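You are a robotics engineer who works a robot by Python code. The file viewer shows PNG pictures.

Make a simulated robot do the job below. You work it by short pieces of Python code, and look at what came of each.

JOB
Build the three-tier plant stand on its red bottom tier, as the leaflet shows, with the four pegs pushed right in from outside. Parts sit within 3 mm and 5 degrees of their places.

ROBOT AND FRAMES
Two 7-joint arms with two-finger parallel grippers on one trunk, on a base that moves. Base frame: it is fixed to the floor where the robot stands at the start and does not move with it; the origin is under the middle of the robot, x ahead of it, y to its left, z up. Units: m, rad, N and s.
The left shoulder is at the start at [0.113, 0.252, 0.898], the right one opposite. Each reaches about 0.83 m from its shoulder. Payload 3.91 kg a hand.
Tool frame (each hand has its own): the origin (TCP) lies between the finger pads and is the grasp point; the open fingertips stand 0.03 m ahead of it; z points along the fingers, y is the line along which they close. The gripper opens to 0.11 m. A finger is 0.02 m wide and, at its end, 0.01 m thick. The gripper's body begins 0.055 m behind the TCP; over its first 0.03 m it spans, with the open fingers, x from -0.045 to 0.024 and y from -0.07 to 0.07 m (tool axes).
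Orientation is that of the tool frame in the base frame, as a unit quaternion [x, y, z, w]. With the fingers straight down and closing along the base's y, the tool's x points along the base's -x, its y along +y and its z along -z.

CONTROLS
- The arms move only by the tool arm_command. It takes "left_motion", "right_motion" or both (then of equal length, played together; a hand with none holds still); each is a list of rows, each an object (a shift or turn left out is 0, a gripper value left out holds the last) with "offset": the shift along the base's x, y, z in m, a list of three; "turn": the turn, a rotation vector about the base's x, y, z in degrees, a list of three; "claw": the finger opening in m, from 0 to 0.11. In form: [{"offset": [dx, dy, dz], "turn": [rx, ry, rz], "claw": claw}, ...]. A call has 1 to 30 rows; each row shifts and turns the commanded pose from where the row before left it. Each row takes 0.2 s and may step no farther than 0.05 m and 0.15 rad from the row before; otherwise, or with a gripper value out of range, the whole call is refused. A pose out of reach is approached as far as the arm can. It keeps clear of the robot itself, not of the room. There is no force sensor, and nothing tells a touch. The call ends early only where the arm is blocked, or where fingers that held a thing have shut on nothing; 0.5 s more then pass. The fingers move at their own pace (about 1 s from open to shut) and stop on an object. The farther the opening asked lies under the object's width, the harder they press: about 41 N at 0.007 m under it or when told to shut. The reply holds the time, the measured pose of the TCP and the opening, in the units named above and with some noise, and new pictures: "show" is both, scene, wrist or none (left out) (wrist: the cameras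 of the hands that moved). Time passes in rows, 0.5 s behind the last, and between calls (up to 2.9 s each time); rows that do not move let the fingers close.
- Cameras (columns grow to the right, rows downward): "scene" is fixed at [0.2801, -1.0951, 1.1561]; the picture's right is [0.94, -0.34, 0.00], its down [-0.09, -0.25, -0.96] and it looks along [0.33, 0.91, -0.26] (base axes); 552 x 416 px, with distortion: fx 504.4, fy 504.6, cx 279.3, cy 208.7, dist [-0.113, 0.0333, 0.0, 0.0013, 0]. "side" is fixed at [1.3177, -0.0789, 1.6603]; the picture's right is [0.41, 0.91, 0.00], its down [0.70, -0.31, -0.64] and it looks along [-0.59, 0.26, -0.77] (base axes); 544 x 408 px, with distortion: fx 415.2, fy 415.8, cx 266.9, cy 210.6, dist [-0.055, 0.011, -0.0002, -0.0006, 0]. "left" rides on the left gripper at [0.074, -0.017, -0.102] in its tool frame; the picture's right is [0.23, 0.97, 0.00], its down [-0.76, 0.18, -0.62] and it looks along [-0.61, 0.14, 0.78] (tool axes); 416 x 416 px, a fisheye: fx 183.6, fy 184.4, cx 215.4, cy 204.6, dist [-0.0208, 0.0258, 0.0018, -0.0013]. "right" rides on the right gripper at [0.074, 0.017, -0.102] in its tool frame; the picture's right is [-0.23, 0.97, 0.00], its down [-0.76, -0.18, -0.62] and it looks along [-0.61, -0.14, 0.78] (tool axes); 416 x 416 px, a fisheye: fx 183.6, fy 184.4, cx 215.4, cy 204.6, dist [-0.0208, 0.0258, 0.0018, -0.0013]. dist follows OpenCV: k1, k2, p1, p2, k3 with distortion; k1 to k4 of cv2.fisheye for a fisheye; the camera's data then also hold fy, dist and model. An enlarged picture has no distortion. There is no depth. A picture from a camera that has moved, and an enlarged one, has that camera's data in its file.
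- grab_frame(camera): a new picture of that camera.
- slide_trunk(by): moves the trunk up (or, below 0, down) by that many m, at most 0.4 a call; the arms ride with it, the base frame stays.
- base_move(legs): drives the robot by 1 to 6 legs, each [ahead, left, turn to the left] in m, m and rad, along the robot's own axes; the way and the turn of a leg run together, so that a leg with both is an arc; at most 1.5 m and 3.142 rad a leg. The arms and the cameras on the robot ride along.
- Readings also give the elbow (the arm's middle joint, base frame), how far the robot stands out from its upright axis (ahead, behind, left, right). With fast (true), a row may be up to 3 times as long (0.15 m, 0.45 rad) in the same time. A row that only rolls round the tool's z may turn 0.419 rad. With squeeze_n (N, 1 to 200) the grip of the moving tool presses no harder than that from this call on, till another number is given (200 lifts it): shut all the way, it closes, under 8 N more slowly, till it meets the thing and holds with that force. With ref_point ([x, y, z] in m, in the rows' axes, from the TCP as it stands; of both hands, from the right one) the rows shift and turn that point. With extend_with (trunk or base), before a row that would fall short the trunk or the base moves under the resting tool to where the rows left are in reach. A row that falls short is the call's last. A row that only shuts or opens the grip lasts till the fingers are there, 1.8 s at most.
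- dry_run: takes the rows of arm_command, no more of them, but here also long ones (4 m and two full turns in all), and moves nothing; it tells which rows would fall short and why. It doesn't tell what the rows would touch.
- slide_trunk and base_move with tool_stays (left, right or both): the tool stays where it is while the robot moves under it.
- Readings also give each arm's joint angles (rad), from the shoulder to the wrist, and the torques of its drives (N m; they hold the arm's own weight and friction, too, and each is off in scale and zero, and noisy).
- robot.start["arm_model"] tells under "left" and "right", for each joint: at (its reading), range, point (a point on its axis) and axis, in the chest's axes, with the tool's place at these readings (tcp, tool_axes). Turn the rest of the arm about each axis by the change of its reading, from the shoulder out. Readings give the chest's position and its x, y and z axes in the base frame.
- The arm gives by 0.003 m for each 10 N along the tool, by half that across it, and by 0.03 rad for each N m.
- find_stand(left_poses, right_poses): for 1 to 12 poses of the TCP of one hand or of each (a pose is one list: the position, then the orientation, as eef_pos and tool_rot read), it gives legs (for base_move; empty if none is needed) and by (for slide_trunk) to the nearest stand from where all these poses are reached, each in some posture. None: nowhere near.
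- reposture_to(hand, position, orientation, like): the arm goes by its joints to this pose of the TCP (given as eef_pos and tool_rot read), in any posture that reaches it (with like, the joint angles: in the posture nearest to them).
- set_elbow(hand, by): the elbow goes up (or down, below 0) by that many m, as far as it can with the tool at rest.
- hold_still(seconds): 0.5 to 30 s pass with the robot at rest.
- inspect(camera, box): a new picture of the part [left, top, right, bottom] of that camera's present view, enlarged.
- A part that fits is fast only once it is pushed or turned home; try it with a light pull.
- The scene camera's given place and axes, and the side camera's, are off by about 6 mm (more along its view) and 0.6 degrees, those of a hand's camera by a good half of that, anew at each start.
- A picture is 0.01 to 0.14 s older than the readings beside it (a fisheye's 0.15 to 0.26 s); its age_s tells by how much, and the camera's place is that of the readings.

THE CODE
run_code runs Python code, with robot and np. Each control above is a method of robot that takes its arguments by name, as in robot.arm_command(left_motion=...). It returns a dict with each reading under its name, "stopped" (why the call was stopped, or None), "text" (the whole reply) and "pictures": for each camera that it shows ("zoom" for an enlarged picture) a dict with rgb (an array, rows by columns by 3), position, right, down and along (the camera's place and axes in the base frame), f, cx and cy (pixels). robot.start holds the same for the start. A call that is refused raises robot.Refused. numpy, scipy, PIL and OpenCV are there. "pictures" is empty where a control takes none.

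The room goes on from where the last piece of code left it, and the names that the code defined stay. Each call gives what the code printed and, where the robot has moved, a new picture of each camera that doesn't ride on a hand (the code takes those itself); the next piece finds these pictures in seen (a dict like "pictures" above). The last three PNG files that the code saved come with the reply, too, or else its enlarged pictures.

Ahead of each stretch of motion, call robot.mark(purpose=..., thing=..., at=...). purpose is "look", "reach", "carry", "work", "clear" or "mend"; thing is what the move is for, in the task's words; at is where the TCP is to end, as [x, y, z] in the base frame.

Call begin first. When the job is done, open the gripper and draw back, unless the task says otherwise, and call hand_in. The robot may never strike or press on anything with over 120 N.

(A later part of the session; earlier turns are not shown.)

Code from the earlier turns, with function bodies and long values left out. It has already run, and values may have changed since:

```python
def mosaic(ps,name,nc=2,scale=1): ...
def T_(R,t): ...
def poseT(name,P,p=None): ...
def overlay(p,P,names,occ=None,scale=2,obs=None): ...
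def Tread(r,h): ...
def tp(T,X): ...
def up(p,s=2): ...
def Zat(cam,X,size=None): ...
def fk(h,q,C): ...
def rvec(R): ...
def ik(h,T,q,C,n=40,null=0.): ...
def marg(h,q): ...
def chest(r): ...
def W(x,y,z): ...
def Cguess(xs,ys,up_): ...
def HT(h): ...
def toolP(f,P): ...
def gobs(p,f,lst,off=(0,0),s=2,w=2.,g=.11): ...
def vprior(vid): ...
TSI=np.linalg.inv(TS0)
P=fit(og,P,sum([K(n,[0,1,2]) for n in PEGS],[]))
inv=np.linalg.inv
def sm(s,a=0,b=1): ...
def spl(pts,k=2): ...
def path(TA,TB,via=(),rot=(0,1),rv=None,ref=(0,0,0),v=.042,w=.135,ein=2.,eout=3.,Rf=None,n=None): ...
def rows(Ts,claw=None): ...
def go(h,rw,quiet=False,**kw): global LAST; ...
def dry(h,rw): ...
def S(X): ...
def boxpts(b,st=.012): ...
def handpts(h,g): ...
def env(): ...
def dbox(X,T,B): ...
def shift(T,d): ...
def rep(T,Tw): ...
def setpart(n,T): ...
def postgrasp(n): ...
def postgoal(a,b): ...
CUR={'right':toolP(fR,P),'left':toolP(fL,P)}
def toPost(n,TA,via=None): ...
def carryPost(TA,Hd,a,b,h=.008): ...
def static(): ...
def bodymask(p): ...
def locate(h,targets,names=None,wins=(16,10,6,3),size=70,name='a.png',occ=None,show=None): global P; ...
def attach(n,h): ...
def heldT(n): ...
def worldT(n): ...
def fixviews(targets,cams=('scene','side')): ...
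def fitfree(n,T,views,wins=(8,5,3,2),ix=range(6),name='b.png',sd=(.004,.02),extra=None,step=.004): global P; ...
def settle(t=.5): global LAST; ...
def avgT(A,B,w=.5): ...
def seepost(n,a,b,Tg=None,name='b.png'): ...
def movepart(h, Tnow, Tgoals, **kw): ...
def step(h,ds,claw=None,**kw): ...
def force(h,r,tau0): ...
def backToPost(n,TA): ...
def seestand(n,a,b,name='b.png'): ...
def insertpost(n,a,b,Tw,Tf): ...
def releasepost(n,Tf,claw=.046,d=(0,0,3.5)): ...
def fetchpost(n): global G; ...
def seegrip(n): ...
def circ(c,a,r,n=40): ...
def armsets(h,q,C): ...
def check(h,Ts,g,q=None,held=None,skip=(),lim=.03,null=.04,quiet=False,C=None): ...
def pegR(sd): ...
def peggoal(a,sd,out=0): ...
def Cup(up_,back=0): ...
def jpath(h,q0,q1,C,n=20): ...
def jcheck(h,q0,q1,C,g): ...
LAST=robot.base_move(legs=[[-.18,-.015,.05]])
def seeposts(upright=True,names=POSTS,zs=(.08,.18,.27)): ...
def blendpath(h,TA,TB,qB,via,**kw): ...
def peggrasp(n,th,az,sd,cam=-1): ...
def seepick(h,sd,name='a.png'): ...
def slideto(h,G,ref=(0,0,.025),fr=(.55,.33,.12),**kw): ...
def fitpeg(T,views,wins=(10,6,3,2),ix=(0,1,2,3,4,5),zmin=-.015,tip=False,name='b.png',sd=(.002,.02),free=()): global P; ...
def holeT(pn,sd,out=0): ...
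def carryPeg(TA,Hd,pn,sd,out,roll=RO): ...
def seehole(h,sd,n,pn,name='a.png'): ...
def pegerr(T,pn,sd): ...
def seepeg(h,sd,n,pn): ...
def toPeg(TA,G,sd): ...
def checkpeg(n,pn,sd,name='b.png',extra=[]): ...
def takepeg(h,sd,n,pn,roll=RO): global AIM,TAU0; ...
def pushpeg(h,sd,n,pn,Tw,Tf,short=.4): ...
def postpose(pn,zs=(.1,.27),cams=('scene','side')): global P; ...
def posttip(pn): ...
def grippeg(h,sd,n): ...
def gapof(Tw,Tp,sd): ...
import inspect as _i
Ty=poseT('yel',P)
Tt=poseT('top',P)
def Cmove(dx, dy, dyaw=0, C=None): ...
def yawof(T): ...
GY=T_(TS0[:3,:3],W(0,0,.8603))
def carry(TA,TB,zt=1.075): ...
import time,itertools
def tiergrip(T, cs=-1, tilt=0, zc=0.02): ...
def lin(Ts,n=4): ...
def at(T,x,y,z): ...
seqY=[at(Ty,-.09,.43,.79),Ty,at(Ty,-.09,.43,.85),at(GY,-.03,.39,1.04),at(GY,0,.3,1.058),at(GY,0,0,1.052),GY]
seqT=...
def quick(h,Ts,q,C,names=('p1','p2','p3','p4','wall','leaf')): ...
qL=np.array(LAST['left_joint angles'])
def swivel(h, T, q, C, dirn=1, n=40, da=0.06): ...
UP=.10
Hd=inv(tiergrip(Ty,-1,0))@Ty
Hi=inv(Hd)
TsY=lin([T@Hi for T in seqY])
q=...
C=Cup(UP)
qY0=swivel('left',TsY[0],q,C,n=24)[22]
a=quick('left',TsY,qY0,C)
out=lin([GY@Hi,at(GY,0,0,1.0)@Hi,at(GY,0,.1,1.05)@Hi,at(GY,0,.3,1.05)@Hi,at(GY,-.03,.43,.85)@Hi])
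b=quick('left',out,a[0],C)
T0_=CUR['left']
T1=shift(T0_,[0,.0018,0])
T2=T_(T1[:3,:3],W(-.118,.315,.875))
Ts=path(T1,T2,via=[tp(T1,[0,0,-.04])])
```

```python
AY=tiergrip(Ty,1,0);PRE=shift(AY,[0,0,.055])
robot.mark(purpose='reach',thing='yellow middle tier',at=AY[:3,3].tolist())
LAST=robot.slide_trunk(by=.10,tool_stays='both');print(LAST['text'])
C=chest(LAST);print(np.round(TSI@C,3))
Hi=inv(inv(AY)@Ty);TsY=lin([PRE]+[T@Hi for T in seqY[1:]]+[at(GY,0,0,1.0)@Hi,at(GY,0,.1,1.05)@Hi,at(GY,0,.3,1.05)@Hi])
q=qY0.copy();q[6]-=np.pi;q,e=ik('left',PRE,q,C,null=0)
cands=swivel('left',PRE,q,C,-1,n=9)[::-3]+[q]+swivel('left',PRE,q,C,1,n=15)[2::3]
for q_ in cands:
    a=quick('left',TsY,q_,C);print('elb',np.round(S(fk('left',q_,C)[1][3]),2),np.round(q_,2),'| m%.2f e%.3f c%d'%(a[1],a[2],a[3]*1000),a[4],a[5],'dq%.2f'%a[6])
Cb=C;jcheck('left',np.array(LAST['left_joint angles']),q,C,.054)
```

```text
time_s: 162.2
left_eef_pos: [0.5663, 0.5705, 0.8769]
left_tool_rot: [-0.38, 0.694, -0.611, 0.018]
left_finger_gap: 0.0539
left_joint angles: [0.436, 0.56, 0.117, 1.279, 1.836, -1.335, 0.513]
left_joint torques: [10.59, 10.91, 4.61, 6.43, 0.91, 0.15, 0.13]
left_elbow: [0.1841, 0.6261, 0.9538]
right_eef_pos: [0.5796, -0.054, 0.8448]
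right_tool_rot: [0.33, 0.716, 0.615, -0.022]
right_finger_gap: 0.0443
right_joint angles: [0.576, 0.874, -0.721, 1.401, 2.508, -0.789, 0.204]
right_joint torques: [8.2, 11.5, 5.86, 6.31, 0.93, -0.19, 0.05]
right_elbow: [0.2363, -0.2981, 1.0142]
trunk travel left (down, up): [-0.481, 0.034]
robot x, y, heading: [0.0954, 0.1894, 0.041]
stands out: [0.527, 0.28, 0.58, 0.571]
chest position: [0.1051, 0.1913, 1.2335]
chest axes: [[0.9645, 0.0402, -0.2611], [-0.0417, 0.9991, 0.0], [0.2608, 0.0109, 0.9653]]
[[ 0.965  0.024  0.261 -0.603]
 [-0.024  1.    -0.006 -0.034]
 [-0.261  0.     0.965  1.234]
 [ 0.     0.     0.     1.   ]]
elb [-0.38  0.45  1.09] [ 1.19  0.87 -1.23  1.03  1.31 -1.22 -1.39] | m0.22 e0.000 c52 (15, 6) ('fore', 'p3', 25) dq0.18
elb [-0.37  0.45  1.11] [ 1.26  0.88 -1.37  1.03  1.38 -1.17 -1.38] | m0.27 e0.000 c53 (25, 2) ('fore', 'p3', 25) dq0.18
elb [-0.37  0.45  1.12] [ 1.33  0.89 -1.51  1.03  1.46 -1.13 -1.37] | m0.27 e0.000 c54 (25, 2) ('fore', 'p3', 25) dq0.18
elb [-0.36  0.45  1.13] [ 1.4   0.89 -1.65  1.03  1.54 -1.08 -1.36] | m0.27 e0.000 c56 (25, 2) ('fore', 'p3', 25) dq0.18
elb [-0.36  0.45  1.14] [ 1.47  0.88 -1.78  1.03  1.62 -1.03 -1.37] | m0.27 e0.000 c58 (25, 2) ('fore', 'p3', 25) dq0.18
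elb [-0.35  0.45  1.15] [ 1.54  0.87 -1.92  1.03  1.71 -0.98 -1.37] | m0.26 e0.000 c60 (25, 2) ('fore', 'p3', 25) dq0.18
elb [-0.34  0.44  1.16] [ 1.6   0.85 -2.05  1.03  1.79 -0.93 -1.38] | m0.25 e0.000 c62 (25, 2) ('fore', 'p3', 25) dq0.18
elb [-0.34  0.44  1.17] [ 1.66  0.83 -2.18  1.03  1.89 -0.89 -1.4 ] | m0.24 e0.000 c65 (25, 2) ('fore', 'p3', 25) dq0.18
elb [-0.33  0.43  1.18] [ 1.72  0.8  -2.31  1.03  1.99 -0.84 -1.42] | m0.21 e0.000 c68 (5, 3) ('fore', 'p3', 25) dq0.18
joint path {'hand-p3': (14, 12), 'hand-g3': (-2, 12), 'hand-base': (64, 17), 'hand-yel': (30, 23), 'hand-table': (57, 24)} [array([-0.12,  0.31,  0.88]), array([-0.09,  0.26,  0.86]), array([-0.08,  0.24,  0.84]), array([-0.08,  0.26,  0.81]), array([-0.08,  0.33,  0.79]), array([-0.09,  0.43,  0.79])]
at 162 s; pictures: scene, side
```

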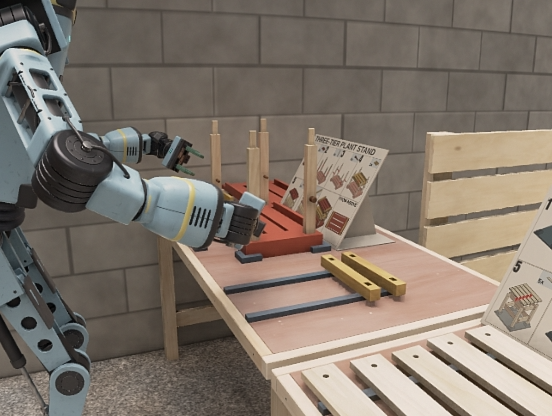

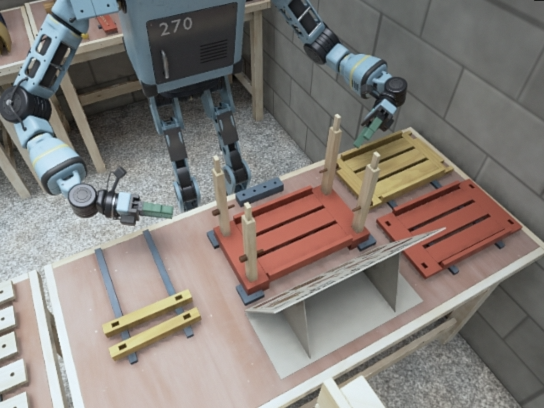

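```python
qB=q.copy()
Ts=blendpath('left',CUR['left'],PRE,qB,via=[W(-.10,.40,.85)])
qe=check('left',Ts,.054,null=0,lim=.06)
Ts2=path(CUR['left'],PRE,via=[W(-.10,.40,.85)]);qe2=check('left',Ts2,.054,null=0,lim=.06)
for q_ in [qe]+swivel('left',PRE,qe,C,1,n=24)[3::4]:
    a=quick('left',TsY[:26],q_,C);print('elb',np.round(S(fk('left',q_,C)[1][3]),3),np.round(q_,2),'| m%.2f e%.3f c%d'%(a[1],a[2],a[3]*1000),a[4],a[5],'dq%.2f'%a[6],np.round(a[0],2))
print(np.round(S(TsY[25][:3,3]),3))
dry('left',rows(Ts))
```

```text
22 rows; margin 0.41 (10, 6) err 0.0001 q [ 0.94  0.74 -0.65  1.03  0.94 -1.43 -1.49] elbow [-0.39  0.43  1.04] {'fing-yel': (37, 22)}
22 rows; margin 0.2 (9, 6) err 0.0002 q [ 0.97  0.77 -0.72  1.03  0.99 -1.41 -1.47] elbow [-0.39  0.43  1.05] {'fing-yel': (37, 22)}
elb [-0.393  0.425  1.043] [ 0.94  0.74 -0.65  1.03  0.94 -1.43 -1.49] | m0.01 e0.000 c52 (15, 6) ('fore', 'p3', 25) dq0.18 [ 1.43 -0.18 -0.9   0.4   0.75 -1.46 -1.07]
elb [-0.389  0.435  1.059] [ 1.01  0.8  -0.83  1.03  1.06 -1.37 -1.45] | m0.07 e0.000 c52 (15, 6) ('fore', 'p3', 25) dq0.18 [ 1.45 -0.16 -1.03  0.4   0.88 -1.44 -1.05]
elb [-0.384  0.443  1.075] [ 1.09  0.84 -1.01  1.03  1.17 -1.3  -1.42] | m0.13 e0.000 c52 (15, 6) ('fore', 'p3', 25) dq0.18 [ 1.48 -0.15 -1.16  0.4   1.01 -1.42 -1.03]
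elb [-0.379  0.448  1.091] [ 1.17  0.87 -1.19  1.03  1.28 -1.24 -1.39] | m0.20 e0.000 c52 (15, 6) ('fore', 'p3', 25) dq0.18 [ 1.5  -0.14 -1.29  0.4   1.14 -1.39 -1.02]
elb [-0.372  0.451  1.107] [ 1.26  0.88 -1.37  1.03  1.38 -1.17 -1.38] | m0.27 e0.000 c53 (25, 2) ('fore', 'p3', 25) dq0.18 [ 1.53 -0.13 -1.43  0.4   1.28 -1.36 -1.01]
elb [-0.365  0.452  1.122] [ 1.36  0.89 -1.56  1.03  1.49 -1.11 -1.37] | m0.27 e0.000 c55 (25, 2) ('fore', 'p3', 25) dq0.18 [ 1.56 -0.13 -1.57  0.4   1.43 -1.33 -1.  ]
elb [-0.357  0.451  1.136] [ 1.45  0.88 -1.74  1.03  1.6  -1.05 -1.36] | m0.27 e0.000 c57 (25, 2) ('fore', 'p3', 25) dq0.18 [ 1.59 -0.13 -1.72  0.4   1.58 -1.3  -1.  ]
[0.    0.    0.872]
at 162 s; pictures: scene, side
```

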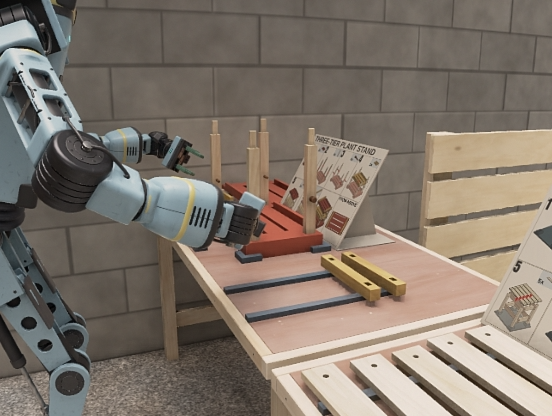

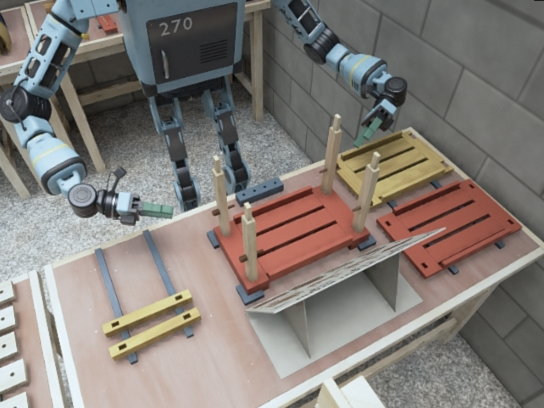

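```python
Ttop=lin([T@inv(inv(tiergrip(Tt,1,0))@Tt) for T in seqT])
qR=np.array(LAST['right_joint angles'])
R1=poseT('r1',P);R2=poseT('r2',P)
for dx,dy,dyaw in itertools.product((.22,.25),(0,-.05),(0,-.1,-.2)):
    q=qe.copy();qr=qR.copy()
    for t in np.linspace(0,1,10):
        q,e=ik('left',PRE,q,Cmove(dx*t,dy*t,dyaw*t),null=0);qr,e=ik('right',CUR['right'],qr,Cmove(dx*t,dy*t,dyaw*t),null=0)
    C2=Cmove(dx,dy,dyaw);print('---',dx,dy,dyaw,'right',np.round(qr,2),np.round(S(fk('right',qr,C2)[1][3]),2))
    for q_ in ([q]+swivel('left',PRE,q,C2,1,n=48))[12::12]:
        a=quick('left',TsY[:26],q_,C2);b=quick('left',Ttop,a[0],C2)
        print('elb',np.round(S(fk('left',q_,C2)[1][3]),2),np.round(q_,1),'|Y m%.2f e%.3f c%d'%(a[1],a[2],a[3]*1000),a[4],a[5],'|T m%.2f e%.3f c%d'%(b[1],b[2],b[3]*1000),b[4],'dq%.2f'%b[6])
```

```text
--- 0.22 0 0 right [-0.35  1.13 -0.3   1.94  2.81 -0.63 -0.29] [-0.44 -0.58  1.09]
elb [-0.31  0.54  1.16] [ 0.6  1.4 -1.   1.9  1.2 -1.  -1. ] |Y m0.00 e0.000 c-10 (14, 6) ('fore', 'p3', 25) |T m0.00 e1.429 c-10 (21, 1) dq1.68
elb [-0.3   0.54  1.18] [ 1.1  1.4 -1.5  1.9  1.2 -0.9 -0.9] |Y m0.16 e0.000 c8 (19, 6) ('fore', 'p3', 25) |T m0.00 e1.138 c8 (21, 1) dq1.67
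elb [-0.29  0.54  1.19] [ 1.5  1.4 -2.1  1.9  1.2 -0.9 -0.9] |Y m0.37 e0.000 c44 (15, 4) ('upper', 'wall', 6) |T m0.00 e1.029 c48 (21, 2) dq1.10
--- 0.22 0 -0.1 right [-0.07  1.12 -0.5   1.9   2.69 -0.64 -0.14] [-0.46 -0.57  1.07]
elb [-0.25  0.54  1.23] [-0.6  1.7 -0.1  2.   1.2 -0.7 -0.8] |Y m0.00 e0.037 c59 (2, 1) ('upper', 'wall', 0) |T m0.00 e0.124 c69 (0, 1) dq0.00
elb [-0.15  0.49  1.28] [-0.8  2.1 -0.2  2.   1.1 -0.3 -0.4] |Y m0.00 e0.037 c101 (14, 2) ('upper', 'wall', 3) |T m0.00 e0.124 c69 (0, 1) dq0.00
elb [-0.11  0.45  1.29] [-0.9  2.2 -0.3  2.   0.7 -0.1  0.1] |Y m0.00 e0.033 c135 (7, 2) ('upper', 'wall', 2) |T m0.00 e0.124 c69 (0, 1) dq0.00
elb [-0.09  0.44  1.29] [-0.9  2.3 -0.3  2.   0.2 -0.1  0.6] |Y m0.00 e0.035 c152 (7, 2) ('upper', 'wall', 2) |T m0.00 e0.299 c28 (0, 2) dq0.00
--- 0.22 0 -0.2 right [ 0.16  1.07 -0.67  1.86  2.55 -0.68  0.01] [-0.48 -0.56  1.05]
elb [-0.13  0.48  1.29] [-0.6  2.  -0.4  2.   0.9 -0.3 -0.2] |Y m0.00 e0.043 c102 (7, 2) ('upper', 'wall', 3) |T m0.00 e0.074 c65 (0, 1) dq0.00
elb [-0.1   0.46  1.29] [-0.7  2.1 -0.4  2.   0.4 -0.2  0.3] |Y m0.00 e0.034 c132 (8, 2) ('upper', 'wall', 2) |T m0.00 e0.074 c65 (0, 1) dq0.00
elb [-0.08  0.44  1.29] [-0.8  2.2 -0.4  2.  -0.  -0.1  0.8] |Y m0.00 e0.024 c150 (8, 2) ('upper', 'wall', 2) |T m0.00 e0.282 c12 (0, 2) dq0.00
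elb [-0.06  0.42  1.29] [-0.9  2.3 -0.4  2.  -0.5 -0.2  1.4] |Y m0.00 e0.036 c163 (9, 2) ('fore', 'wall', 2) |T m0.00 e0.117 c84 (0, 1) dq0.00
--- 0.22 -0.05 0 right [-0.25  1.06 -0.41  2.02  2.69 -0.49 -0.21] [-0.44 -0.62  1.06]
elb [-0.32  0.5   1.18] [ 0.5  1.5 -1.   1.8  1.3 -0.9 -1.2] |Y m0.00 e0.000 c-18 (14, 6) ('fore', 'p3', 25) |T m0.04 e0.032 c-18 (6, 6) dq0.35
elb [-0.31  0.5   1.19] [ 1.   1.5 -1.5  1.8  1.3 -0.9 -1.1] |Y m0.12 e0.000 c-1 (20, 6) ('fore', 'p3', 25) |T m0.15 e0.032 c-1 (6, 6) dq0.35
elb [-0.3  0.5  1.2] [ 1.5  1.5 -2.   1.8  1.3 -0.8 -1.1] |Y m0.37 e0.000 c40 (16, 4) ('fore', 'p3', 25) |T m0.39 e0.035 c40 (6, 4) dq0.35
--- 0.22 -0.05 -0.1 right [-0.01  1.06 -0.61  1.98  2.57 -0.51 -0.06] [-0.45 -0.61  1.05]
elb [-0.18  0.46  1.28] [-0.7  2.  -0.3  1.8  1.5 -0.3 -1. ] |Y m0.00 e0.028 c92 (16, 2) ('fore', 'p4', 24) |T m0.00 e0.061 c70 (0, 1) dq0.00
elb [-0.12  0.41  1.29] [-0.8  2.2 -0.4  1.8  1.9 -0.  -1.2] |Y m0.00 e0.028 c92 (14, 2) ('fore', 'p4', 24) |T m0.00 e0.061 c70 (0, 1) dq0.00
elb [-0.11  0.41  1.29] [-0.8  2.2 -0.4  1.8  2.4 -0.  -1.7] |Y m0.00 e0.028 c92 (11, 2) ('fore', 'p4', 24) |T m0.00 e0.061 c70 (0, 1) dq0.00
--- 0.22 -0.05 -0.2 right [ 0.21  1.01 -0.77  1.94  2.45 -0.55  0.08] [-0.47 -0.6   1.03]
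elb [-0.12  0.42  1.29] [-0.7  2.  -0.5  1.9  1.2 -0.1 -0.6] |Y m0.00 e0.025 c152 (7, 2) ('fore', 'wall', 2) |T m0.00 e0.049 c74 (0, 1) dq0.46
elb [-0.11  0.42  1.29] [-0.7  2.1 -0.5  1.9  0.7 -0.  -0. ] |Y m0.00 e0.021 c162 (8, 2) ('fore', 'wall', 2) |T m0.00 e0.049 c74 (0, 1) dq0.46
elb [-0.11  0.41  1.29] [-0.7  2.1 -0.5  1.9  0.2 -0.   0.5] |Y m0.00 e0.023 c164 (8, 2) ('fore', 'wall', 2) |T m0.00 e0.049 c70 (0, 2) dq0.46
elb [-0.1   0.41  1.29] [-0.7  2.1 -0.5  1.9 -0.3 -0.   1. ] |Y m0.00 e0.025 c165 (9, 2) ('fore', 'wall', 2) |T m0.00 e0.103 c90 (0, 1) dq0.00
--- 0.25 0 0 right [-0.49  1.13 -0.22  1.98  2.85 -0.64 -0.37] [-0.43 -0.58  1.1 ]
elb [-0.29  0.55  1.18] [ 0.5  1.5 -1.   2.   1.1 -0.9 -0.9] |Y m0.00 e0.000 c0 (13, 6) ('fore', 'p3', 25) |T m0.01 e0.000 c0 (38, 6) dq0.23
elb [-0.29  0.55  1.19] [ 1.   1.5 -1.5  2.   1.1 -0.9 -0.9] |Y m0.10 e0.000 c11 (19, 6) ('fore', 'p3', 25) |T m0.11 e0.000 c11 (38, 6) dq0.23
elb [-0.28  0.55  1.2 ] [ 1.5  1.5 -2.   2.   1.1 -0.8 -0.9] |Y m0.26 e0.000 c41 (15, 4) ('fore', 'p4', 25) |T m0.26 e0.000 c41 (34, 4) dq0.23
--- 0.25 0 -0.1 right [-0.22  1.14 -0.43  1.95  2.74 -0.64 -0.23] [-0.45 -0.58  1.08]
elb [-0.16  0.51  1.27] [-0.7  1.9 -0.3  2.   1.  -0.4 -0.5] |Y m0.00 e0.036 c65 (14, 2) ('upper', 'wall', 3) |T m0.00 e0.123 c66 (0, 1) dq0.00
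elb [-0.11  0.48  1.29] [-0.8  2.1 -0.3  2.   0.6 -0.2  0.1] |Y m0.00 e0.054 c113 (7, 2) ('upper', 'wall', 2) |T m0.00 e0.123 c66 (0, 1) dq0.00
elb [-0.08  0.45  1.29] [-0.9  2.2 -0.3  2.   0.2 -0.2  0.6] |Y m0.00 e0.041 c136 (7, 2) ('upper', 'wall', 2) |T m0.00 e0.123 c66 (0, 1) dq0.00
elb [-0.06  0.43  1.29] [-0.9  2.3 -0.4  2.  -0.3 -0.2  1.1] |Y m0.00 e0.021 c157 (8, 2) ('fore', 'wall', 2) |T m0.00 e0.122 c64 (0, 1) dq0.00
--- 0.25 0 -0.2 right [ 0.04  1.11 -0.61  1.91  2.6  -0.67 -0.08] [-0.47 -0.57  1.06]
elb [-0.11  0.49  1.29] [-0.6  2.  -0.5  2.1  0.6 -0.3 -0. ] |Y m0.00 e0.035 c96 (8, 2) ('upper', 'wall', 2) |T m0.00 e0.078 c62 (0, 1) dq0.00
elb [-0.08  0.46  1.29] [-0.7  2.1 -0.5  2.1  0.2 -0.2  0.5] |Y m0.00 e0.047 c124 (8, 2) ('upper', 'wall', 2) |T m0.00 e0.078 c62 (0, 1) dq0.00
elb [-0.05  0.44  1.29] [-0.8  2.2 -0.5  2.1 -0.3 -0.2  1.1] |Y m0.00 e0.024 c148 (8, 2) ('upper', 'wall', 2) |T m0.00 e0.077 c60 (0, 1) dq0.00
elb [-0.02  0.41  1.28] [-0.9  2.3 -0.5  2.1 -0.7 -0.3  1.6] |Y m0.00 e0.030 c165 (2, 1) ('fore', 'wall', 3) |T m0.00 e0.153 c93 (0, 1) dq0.00
--- 0.25 -0.05 0 right [-0.39  1.06 -0.35  2.06  2.72 -0.5  -0.3 ] [-0.43 -0.62  1.07]
elb [-0.3  0.5  1.2] [ 0.4  1.6 -1.   1.9  1.3 -0.8 -1.1] |Y m0.00 e0.000 c-7 (14, 6) ('fore', 'p3', 25) |T m0.00 e0.003 c-7 (38, 6) dq0.39
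elb [-0.3  0.5  1.2] [ 0.9  1.6 -1.5  1.9  1.3 -0.8 -1.1] |Y m0.06 e0.000 c-1 (20, 6) ('fore', 'p3', 25) |T m0.05 e0.003 c-1 (39, 6) dq0.39
elb [-0.29  0.5   1.2 ] [ 1.4  1.6 -2.   1.9  1.3 -0.8 -1.1] |Y m0.26 e0.000 c39 (16, 4) ('fore', 'p3', 25) |T m0.20 e0.003 c39 (20, 4) dq0.39
elb [-0.29  0.5   1.21] [ 1.9  1.5 -2.5  1.9  1.3 -0.8 -1.1] |Y m0.00 e0.000 c65 (2, 3) ('fore', 'p4', 25) |T m0.20 e0.003 c65 (20, 4) dq0.39
--- 0.25 -0.05 -0.1 right [-0.14  1.08 -0.54  2.03  2.61 -0.51 -0.15] [-0.44 -0.62  1.06]
elb [-0.14  0.45  1.29] [-0.7  2.  -0.4  1.9  1.2 -0.2 -0.6] |Y m0.00 e0.027 c89 (14, 2) ('fore', 'p4', 24) |T m0.00 e0.060 c66 (0, 1) dq0.00
elb [-0.11  0.43  1.29] [-0.8  2.1 -0.4  1.9  0.8 -0.1 -0.1] |Y m0.00 e0.033 c154 (7, 2) ('fore', 'wall', 2) |T m0.00 e0.060 c66 (0, 1) dq0.00
elb [-0.1   0.42  1.29] [-0.8  2.2 -0.4  1.9  0.3 -0.1  0.4] |Y m0.00 e0.021 c161 (8, 2) ('fore', 'wall', 2) |T m0.00 e0.060 c66 (0, 1) dq0.00
elb [-0.1   0.42  1.29] [-0.8  2.2 -0.4  1.9 -0.2 -0.1  0.9] |Y m0.00 e0.025 c163 (8, 2) ('fore', 'wall', 2) |T m0.00 e0.112 c86 (0, 1) dq0.00
--- 0.25 -0.05 -0.2 right [ 0.09  1.05 -0.71  1.99  2.49 -0.54 -0.01] [-0.46 -0.61  1.04]
elb [-0.11  0.44  1.29] [-0.5  2.  -0.7  1.9  0.8 -0.1 -0.2] |Y m0.00 e0.020 c142 (8, 2) ('fore', 'wall', 2) |T m0.00 e0.080 c71 (0, 1) dq0.48
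elb [-0.1   0.43  1.29] [-0.6  2.  -0.6  1.9  0.3 -0.1  0.3] |Y m0.00 e0.035 c153 (8, 2) ('fore', 'wall', 2) |T m0.00 e0.080 c71 (0, 1) dq0.48
elb [-0.09  0.42  1.29] [-0.7  2.  -0.6  1.9 -0.2 -0.1  0.8] |Y m0.00 e0.027 c160 (9, 2) ('fore', 'wall', 2) |T m0.00 e0.143 c97 (0, 1) dq0.00
elb [-0.08  0.41  1.29] [-0.7  2.1 -0.6  1.9 -0.7 -0.1  1.3] |Y m0.00 e0.027 c164 (10, 2) ('fore', 'wall', 2) |T m0.00 e0.143 c97 (0, 1) dq0.00
at 162 s; pictures: none, as the robot has not moved
```

```python
key=[Ts[i] for i in (0,5,9,13,17,22)]+[T@Hi for T in seqY[1:]]
key+=[shift(key[-1],[.004,-.003,-.004]),shift(key[-1],[.008,-.003,-.008]),shift(key[-1],[.014,-.003,-.012])]
def longrows(Ts): return [{'offset':(b[:3,3]-a[:3,3]).tolist(),'turn':np.degrees(rvec(b[:3,:3]@a[:3,:3].T)).tolist()} for a,b in zip(Ts,Ts[1:])]
print(len(key)-1);print(robot.dry_run(left_motion=longrows(key))['text'])
print(robot.dry_run(left_motion=longrows(key[:-2]))['text'])
```

```text
14
left hand would fall short: row 13, 14 (row 13: the arm is stretched; short by 0.006 m and 0.0 rad; the last pose is in reach with the trunk moved by -0.15 m; with extend_with the robot looks for a place from which the rows are in reach)
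every row is in reach
at 162 s; pictures: scene, side
```

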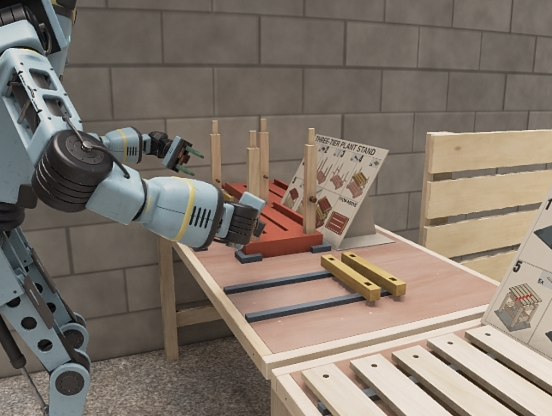

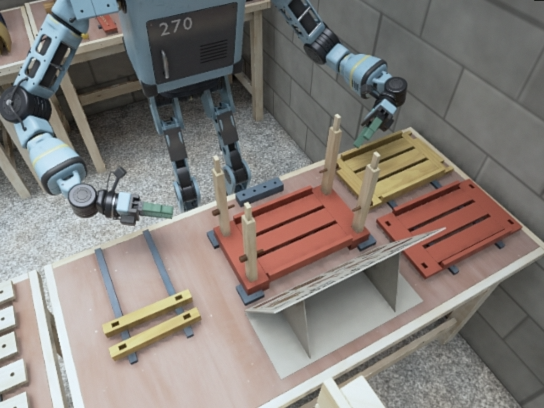

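```python
seqY=[at(Ty,-.09,.43,.79),Ty,at(Ty,-.09,.43,.85),at(GY,-.03,.39,1.03),at(GY,0,.3,1.052),at(GY,0,0,1.05),GY]
for tilt in(-5,-8,-11):
    AY=tiergrip(Ty,1,tilt);PRE=shift(AY,[0,0,.04]);Hi=inv(inv(AY)@Ty);TsY=lin([PRE]+[T@Hi for T in seqY[1:]])
    qB,e=ik('left',PRE,qe,C,null=0)
    Ts=blendpath('left',CUR['left'],PRE,qB,via=[W(-.10,.40,.85)]);q1=check('left',Ts,.054,null=0,lim=.06)
    for q_ in [q1]+swivel('left',PRE,q1,C,1,n=24)[11::12]:
        a=quick('left',TsY,q_,C);print(tilt,'elb',np.round(S(fk('left',q_,C)[1][3]),3),np.round(q_,2),'| m%.2f e%.3f c%d'%(a[1],a[2],a[3]*1000),a[4],a[5],'dq%.2f'%a[6],np.round(a[0],2))
```

```text
22 rows; margin 0.52 (11, 6) err 0.0001 q [ 0.94  0.71 -0.61  0.93  1.   -1.4  -1.59] elbow [-0.39  0.42  1.04] {'fing-yel': (21, 22), 'fing-table': (49, 22)}
-5 elb [-0.389  0.418  1.039] [ 0.94  0.71 -0.61  0.93  1.   -1.4  -1.59] | m0.04 e0.000 c32 (14, 6) ('fore', 'p3', 24) dq0.19 [ 1.38 -0.1  -0.86  0.53  0.79 -1.47 -1.06]
-5 elb [-0.377  0.441  1.082] [ 1.14  0.83 -1.14  0.93  1.36 -1.21 -1.51] | m0.24 e0.000 c31 (13, 6) ('fore', 'p3', 24) dq0.19 [ 1.48 -0.05 -1.26  0.53  1.19 -1.37 -1.  ]
-5 elb [-0.357  0.445  1.123] [ 1.39  0.86 -1.69  0.93  1.71 -1.03 -1.51] | m0.36 e0.000 c39 (24, 2) ('fore', 'p3', 24) dq0.19 [ 1.59 -0.04 -1.7   0.53  1.62 -1.25 -0.97]
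22 rows; margin 0.52 (11, 6) err 0.0001 q [ 0.95  0.71 -0.58  0.89  1.04 -1.4  -1.64] elbow [-0.39  0.42  1.04] {'fing-yel': (21, 22), 'fing-table': (48, 22)}
-8 elb [-0.387  0.416  1.039] [ 0.95  0.71 -0.58  0.89  1.04 -1.4  -1.64] | m0.05 e0.000 c21 (14, 6) ('fore', 'p3', 24) dq0.20 [ 1.36 -0.07 -0.84  0.58  0.82 -1.46 -1.07]
-8 elb [-0.377  0.439  1.08 ] [ 1.13  0.83 -1.11  0.89  1.41 -1.22 -1.58] | m0.25 e0.000 c21 (12, 6) ('fore', 'p3', 24) dq0.20 [ 1.46 -0.02 -1.25  0.58  1.21 -1.36 -1.  ]
-8 elb [-0.358  0.444  1.119] [ 1.37  0.86 -1.66  0.89  1.77 -1.04 -1.58] | m0.40 e0.000 c30 (24, 2) ('fore', 'p3', 24) dq0.20 [ 1.59 -0.   -1.69  0.58  1.65 -1.22 -0.98]
22 rows; margin 0.52 (11, 6) err 0.0001 q [ 0.95  0.7  -0.55  0.84  1.07 -1.41 -1.7 ] elbow [-0.38  0.41  1.04] {'fing-yel': (20, 22), 'fing-table': (48, 22)}
-11 elb [-0.385  0.415  1.04 ] [ 0.95  0.7  -0.55  0.84  1.07 -1.41 -1.7 ] | m0.07 e0.000 c11 (14, 6) ('fore', 'p3', 24) dq0.22 [ 1.34 -0.05 -0.82  0.62  0.85 -1.45 -1.08]
-11 elb [-0.376  0.437  1.078] [ 1.13  0.82 -1.08  0.84  1.46 -1.23 -1.64] | m0.26 e0.000 c11 (12, 6) ('fore', 'p3', 24) dq0.22 [ 1.45  0.02 -1.23  0.62  1.24 -1.34 -1.01]
-11 elb [-0.358  0.443  1.115] [ 1.36  0.85 -1.63  0.84  1.84 -1.06 -1.65] | m0.44 e0.000 c21 (24, 2) ('fore', 'p3', 24) dq0.22 [ 1.58  0.03 -1.67  0.62  1.68 -1.19 -0.99]
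at 162 s; pictures: none, as the robot has not moved
```

```python
TILT=-6
CUR['left']=Tread(LAST,'left') if False else CUR['left']
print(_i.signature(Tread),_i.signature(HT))
AY=tiergrip(Ty,1,TILT);PRE=shift(AY,[0,0,.04]);qB,e=ik('left',PRE,qe,C,null=0)
Ts=blendpath('left',CUR['left'],PRE,qB,via=[W(-.10,.40,.85)]);q1=check('left',Ts,.054,null=0,lim=.06)
go('left',rows(Ts));CUR['left']=PRE
LAST=robot.set_elbow(hand='left',by=.06);print(LAST['stopped'],LAST['left_joint angles'],S(LAST['left_elbow']),LAST['time_s'])
settle()
vs,f=locate('left',[tp(Ty,[0,0,0]),tp(Ty,[-.06,-.03,0]),tp(Ty,[.06,-.03,0]),tp(Ty,[-.08,-.15,0]),tp(Ty,[.08,-.15,0]),tp(Ty,[0,.1,0])])
print(rep(CUR['left'],AY))
```

```text
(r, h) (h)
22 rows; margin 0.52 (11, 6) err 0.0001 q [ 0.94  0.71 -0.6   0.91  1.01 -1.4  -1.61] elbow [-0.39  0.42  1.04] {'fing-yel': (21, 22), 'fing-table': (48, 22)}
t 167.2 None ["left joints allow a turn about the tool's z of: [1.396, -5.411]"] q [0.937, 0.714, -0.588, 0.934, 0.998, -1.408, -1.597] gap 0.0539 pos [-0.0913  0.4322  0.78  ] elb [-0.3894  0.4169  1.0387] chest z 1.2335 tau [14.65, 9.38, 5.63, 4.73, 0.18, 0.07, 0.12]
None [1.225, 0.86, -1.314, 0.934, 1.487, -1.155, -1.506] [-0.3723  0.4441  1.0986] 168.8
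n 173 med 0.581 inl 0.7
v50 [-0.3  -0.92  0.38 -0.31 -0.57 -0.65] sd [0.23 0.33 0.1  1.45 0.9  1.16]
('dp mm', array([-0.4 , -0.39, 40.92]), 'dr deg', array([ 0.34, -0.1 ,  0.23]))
at 169 s; pictures: scene, side, a.png
```

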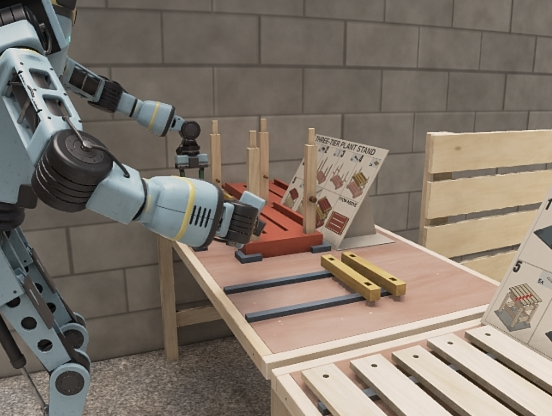

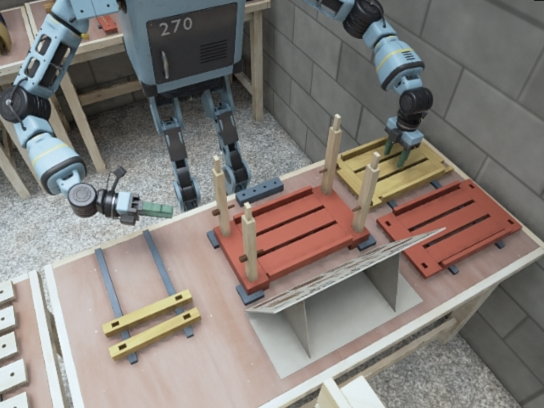

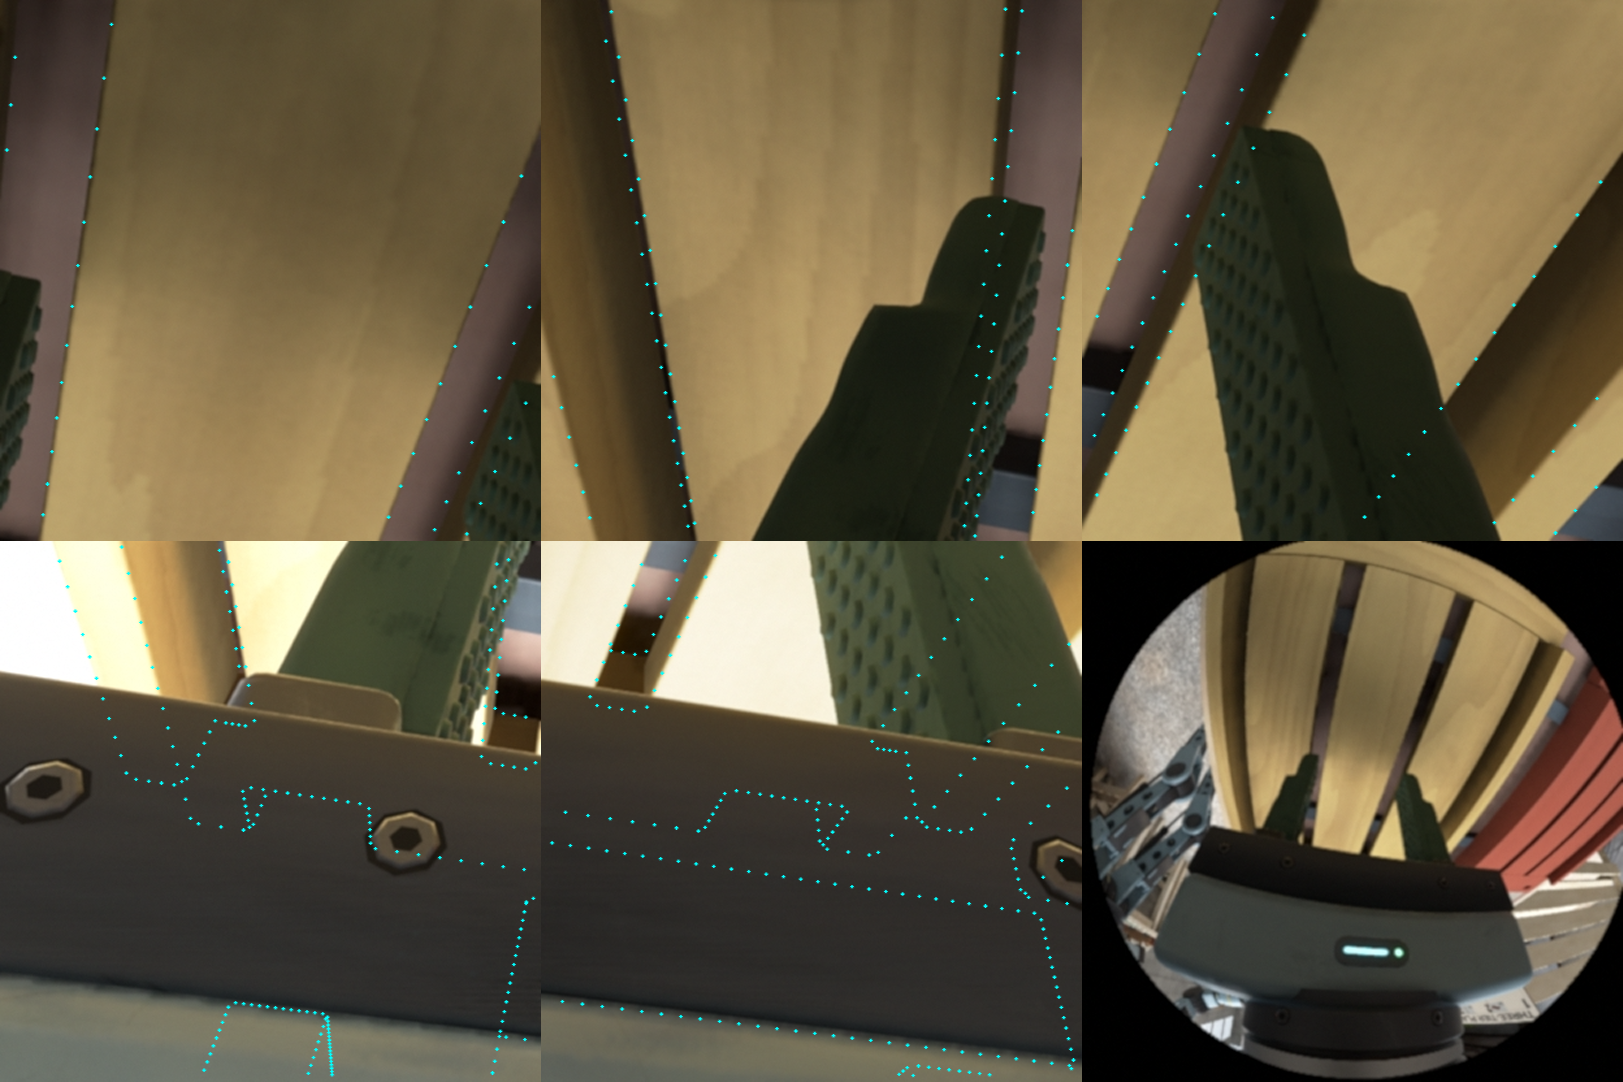

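```python
step('left',[[0,0,-6],[0,0,-9],[0,0,-5]]);settle()
tg=[tp(Ty,[-.032,.01,0]),tp(Ty,[.032,.01,0]),tp(Ty,[0,.1,0]),tp(Ty,[-.07,.11,0]),tp(Ty,[.07,.11,0]),tp(Ty,[-.1,0,0]),tp(Ty,[.1,0,0])]
vs,f=locate('left',tg,name=None,wins=(10,6,3))
print(rep(CUR['left'],AY))
sv=Zat('side',tp(Ty,[0,0,0]))
mosaic([up(vs[0],1.5),up(vs[1],1.5),up(sv,1.5),overlay(vs[2],P,['yel'],None,scale=1.5)],'a.png')
```

```text
t 170.4 None ["left joints allow a turn about the tool's z of: [1.396, -4.538]"] q [1.199, 0.815, -1.306, 0.853, 1.489, -1.127, -1.552] gap 0.0539 pos [-0.0895  0.4333  0.76  ] elb [-0.3642  0.4336  1.0818] chest z 1.2334 tau [15.08, 6.89, 5.85, 1.38, 0.1, 0.04, 0.08]
n 285 med 0.394 inl 0.84
v51 [-0.13 -0.75  0.82 -0.41 -0.61  0.13] sd [0.13 0.16 0.09 0.78 0.61 0.68]
('dp mm', array([-0.75, -0.07, 20.6 ]), 'dr deg', array([ 0.43, -0.13,  0.23]))
at 171 s; pictures: scene, side, a.png
```

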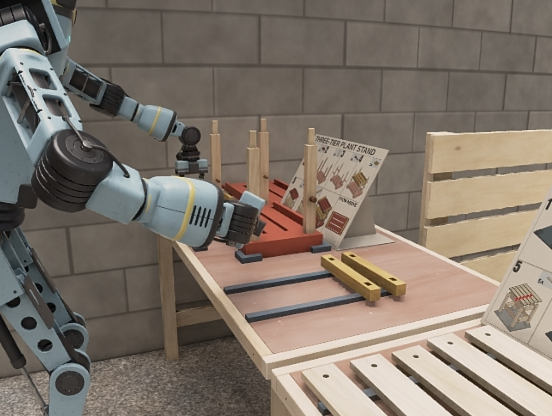

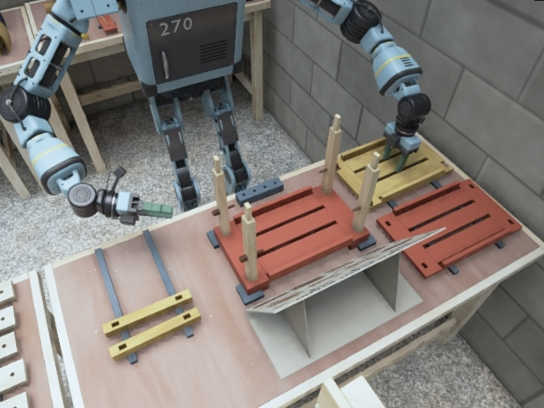

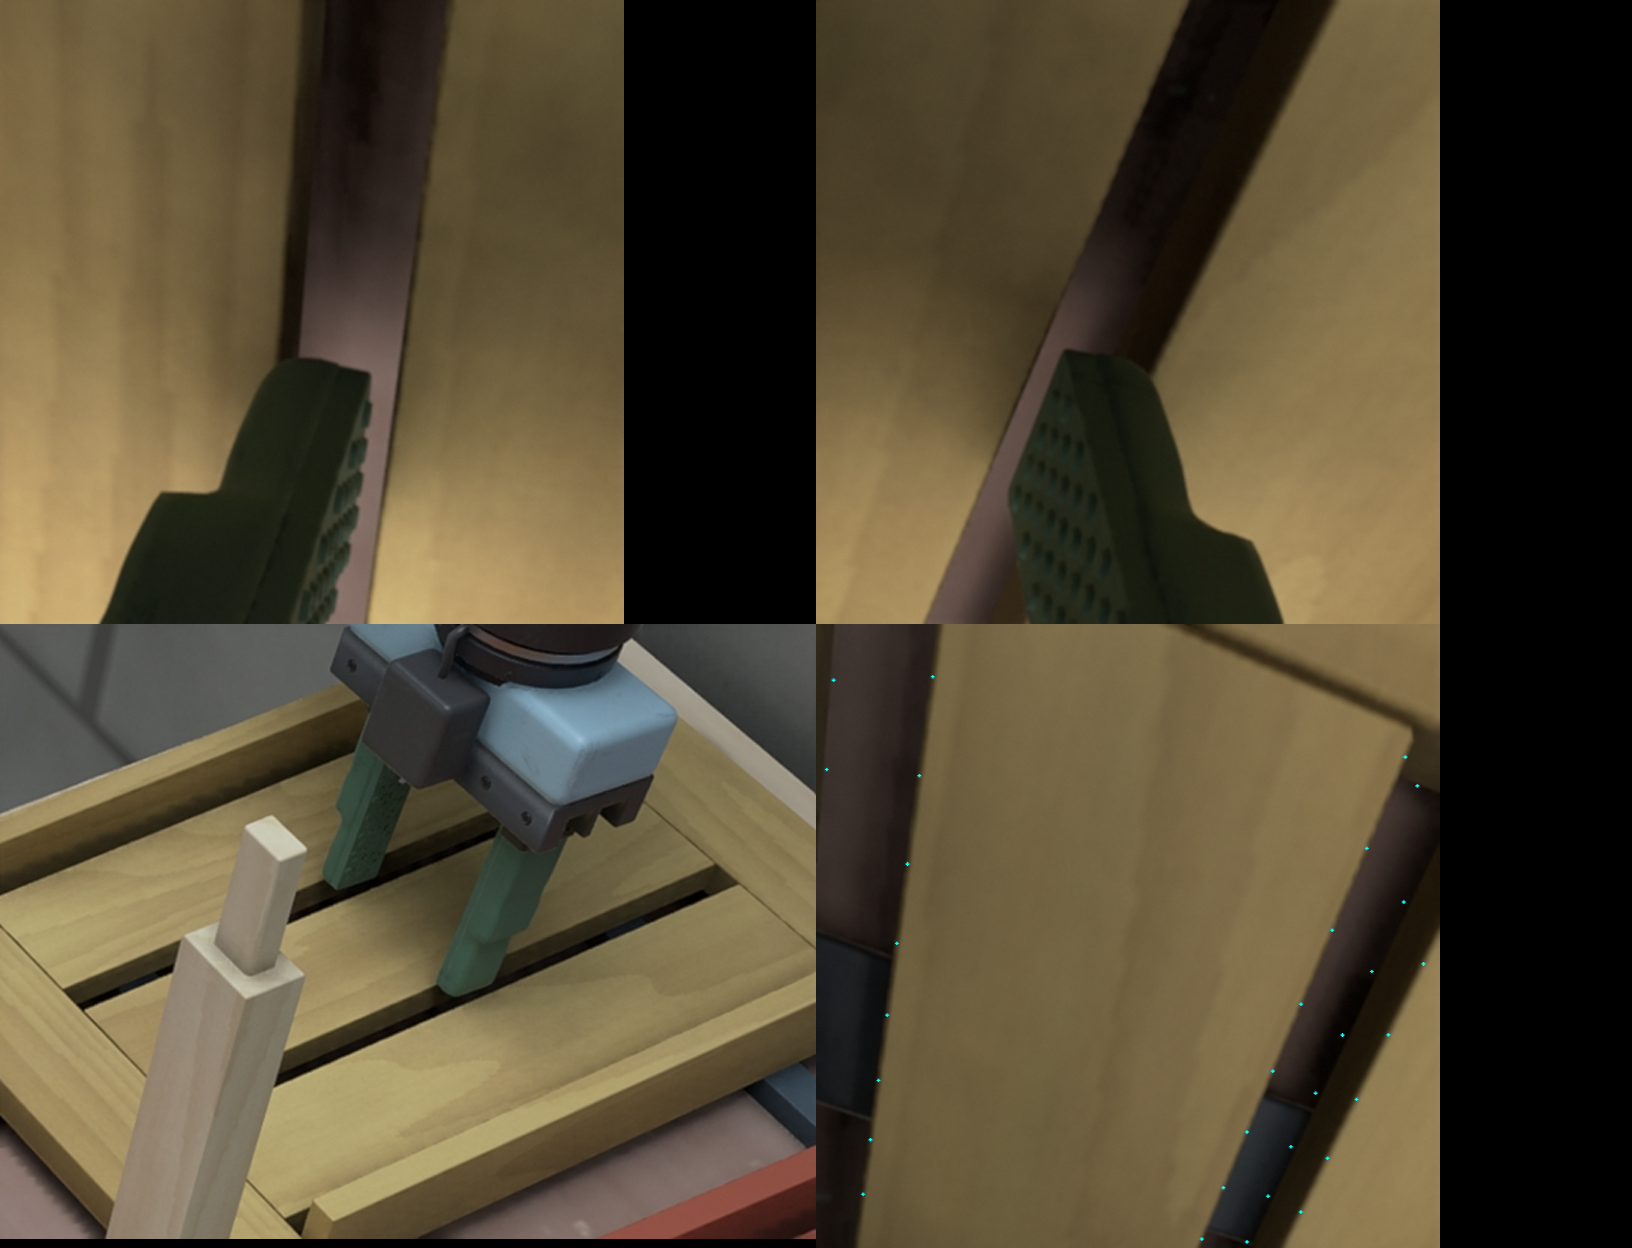

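```python
r0=LAST;tau_a=np.array(LAST['left_joint torques'])
step('left',[[.5,0,-3],[0,0,-4],[0,0,-5],[0,0,-5.5],[0,0,-3.5]],claw={2:.0509});settle()
print(force('left',LAST,tau_a))
vs,f=locate('left',tg,name=None,wins=(10,6,3))
print(rep(CUR['left'],AY))
sv=Zat('side',tp(Ty,[0,0,0]))
mosaic([up(vs[0],1.2),up(vs[1],1.2),up(sv,1.2),overlay(vs[2],P,['yel'],None,scale=1.2)],'a.png')
```

```text
t 172.5 None ["left joints allow a turn about the tool's z of: [1.396, -4.538]"] q [1.18, 0.761, -1.293, 0.754, 1.499, -1.105, -1.611] gap 0.052 pos [-0.0888  0.4322  0.7414] elb [-0.361   0.4213  1.0747] chest z 1.2333 tau [14.37, 5.85, 4.66, 1.27, 0.12, 0.15, 0.09]
[ 1.6 -0.1 -5. ]
n 205 med 0.58 inl 0.78
v52 [-2.08 -0.28 -0.4   0.4  -1.39  0.97] sd [0.13 0.15 0.08 0.89 0.68 0.74]
('dp mm', array([-0.21, -0.56,  2.17]), 'dr deg', array([ 0.21, -0.14,  0.04]))
at 173 s; pictures: scene, side, a.png
```

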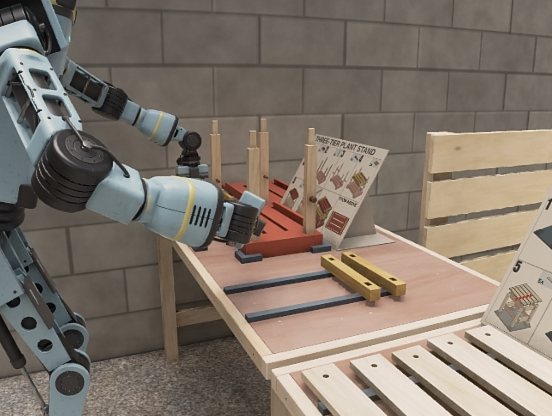

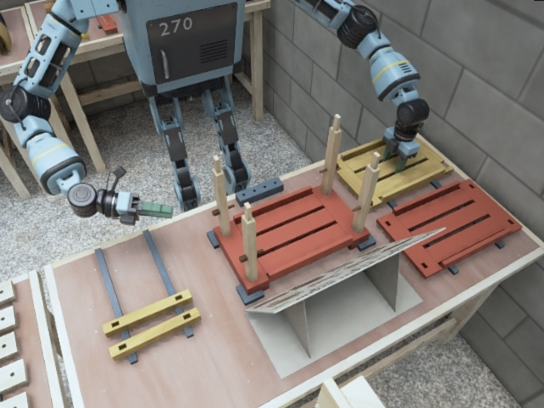

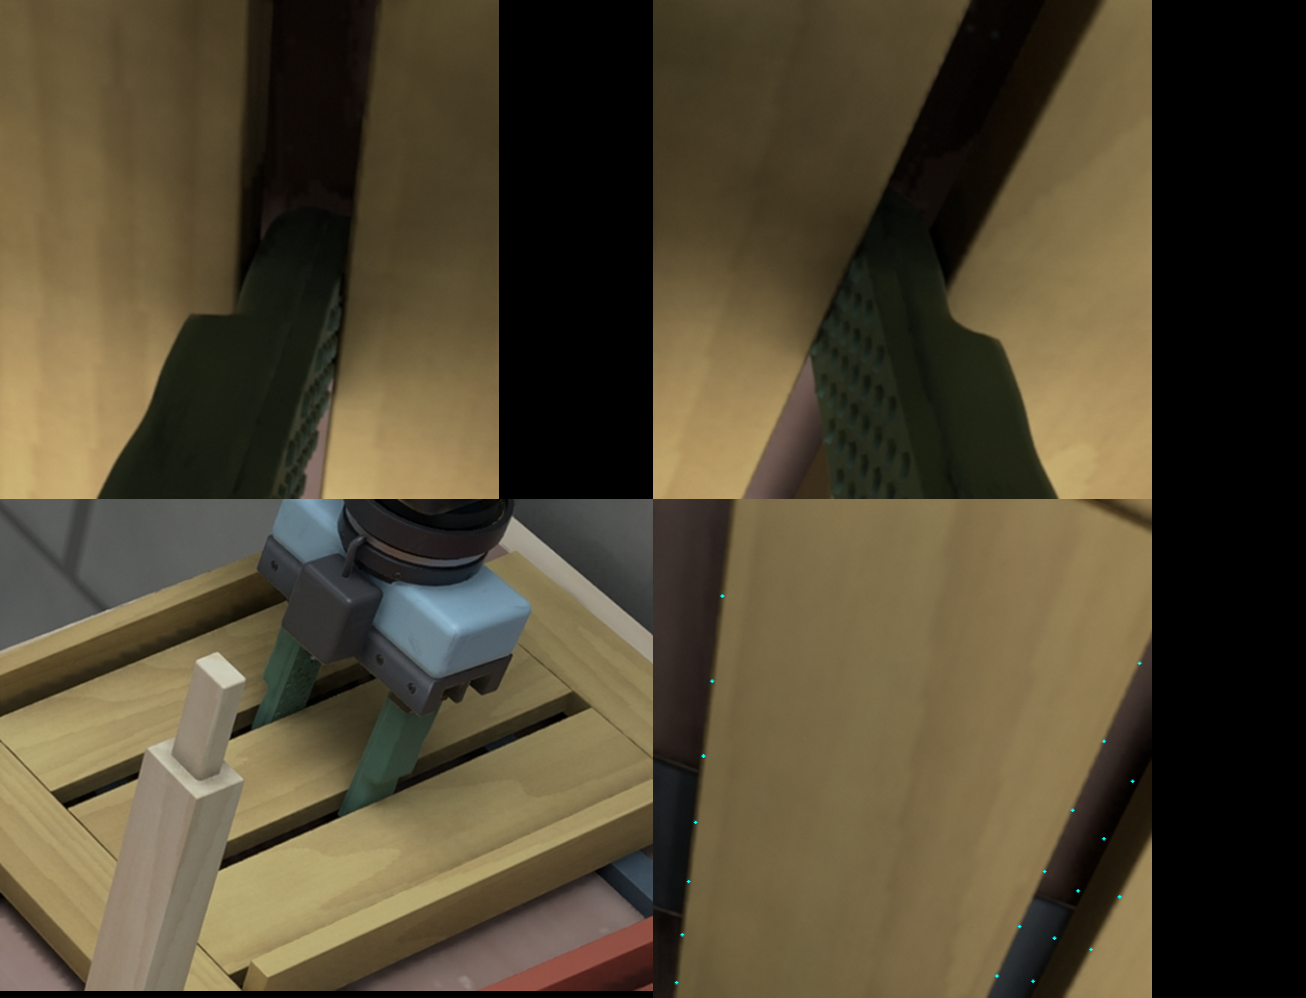

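```python
go('left',[{'claw':0.0}],squeeze_n=200)
Hd=attach('yel','left')
robot.mark(purpose='carry',thing='yellow middle tier',at=(GY@inv(Hd))[:3,3].tolist())
step('left',[[0,0,4],[0,0,7],[0,0,11],[0,0,10],[0,0,5]]);settle()
print(force('left',LAST,tau_a))
CUR['left']=Tread(LAST,'left')
Tg=worldT('yel')
def cornerpts(T,y=.155): return [tp(T,[a*.08,b*y,0]) for a in(-1,1) for b in(-1,1)]
fv=fixviews(cornerpts(Tg),('side',))+fixviews([tp(Tg,[.08,-.15,0])],('scene',))
Tm=fitfree('yel',Tg,fv,wins=(14,8,4,2));print(rep(Tm,Tg),rep(Tm,Ty))
```

```text
t 173.5 None ["left joints allow a turn about the tool's z of: [1.396, -4.538]"] q [1.18, 0.761, -1.293, 0.75, 1.499, -1.103, -1.611] gap 0.0516 pos [-0.0888  0.4322  0.7414] elb [-0.3595  0.4174  1.0757] chest z 1.2334 tau [14.39, 6.53, 4.99, 1.28, 0.11, 0.04, 0.09]
t 174.9 None ["left joints allow a turn about the tool's z of: [1.396, -4.538]"] q [1.232, 0.85, -1.339, 0.915, 1.506, -1.143, -1.518] gap 0.0517 pos [-0.0884  0.4307  0.7762] elb [-0.3675  0.4398  1.098 ] chest z 1.2306 tau [18.04, 7.51, 7.37, 1.21, 0.22, -0.11, 0.07]
[ 1.4 -0.7  2.8]
n 984 med 0.136 inl 0.92
[('si', 206, 0.14), ('si', 195, 0.11), ('si', 196, 0.16), ('si', 212, 0.11), ('sc', 175, 0.2)] sd [0.06 0.09 0.08 0.4  0.63 0.45]
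('dp mm', array([-0.95,  0.  , -1.87]), 'dr deg', array([0.08, 0.  , 0.05])) ('dp mm', array([ 0.96, -1.18, 34.26]), 'dr deg', array([0.03, 0.06, 0.02]))
at 175 s; pictures: scene, side, b.png
```

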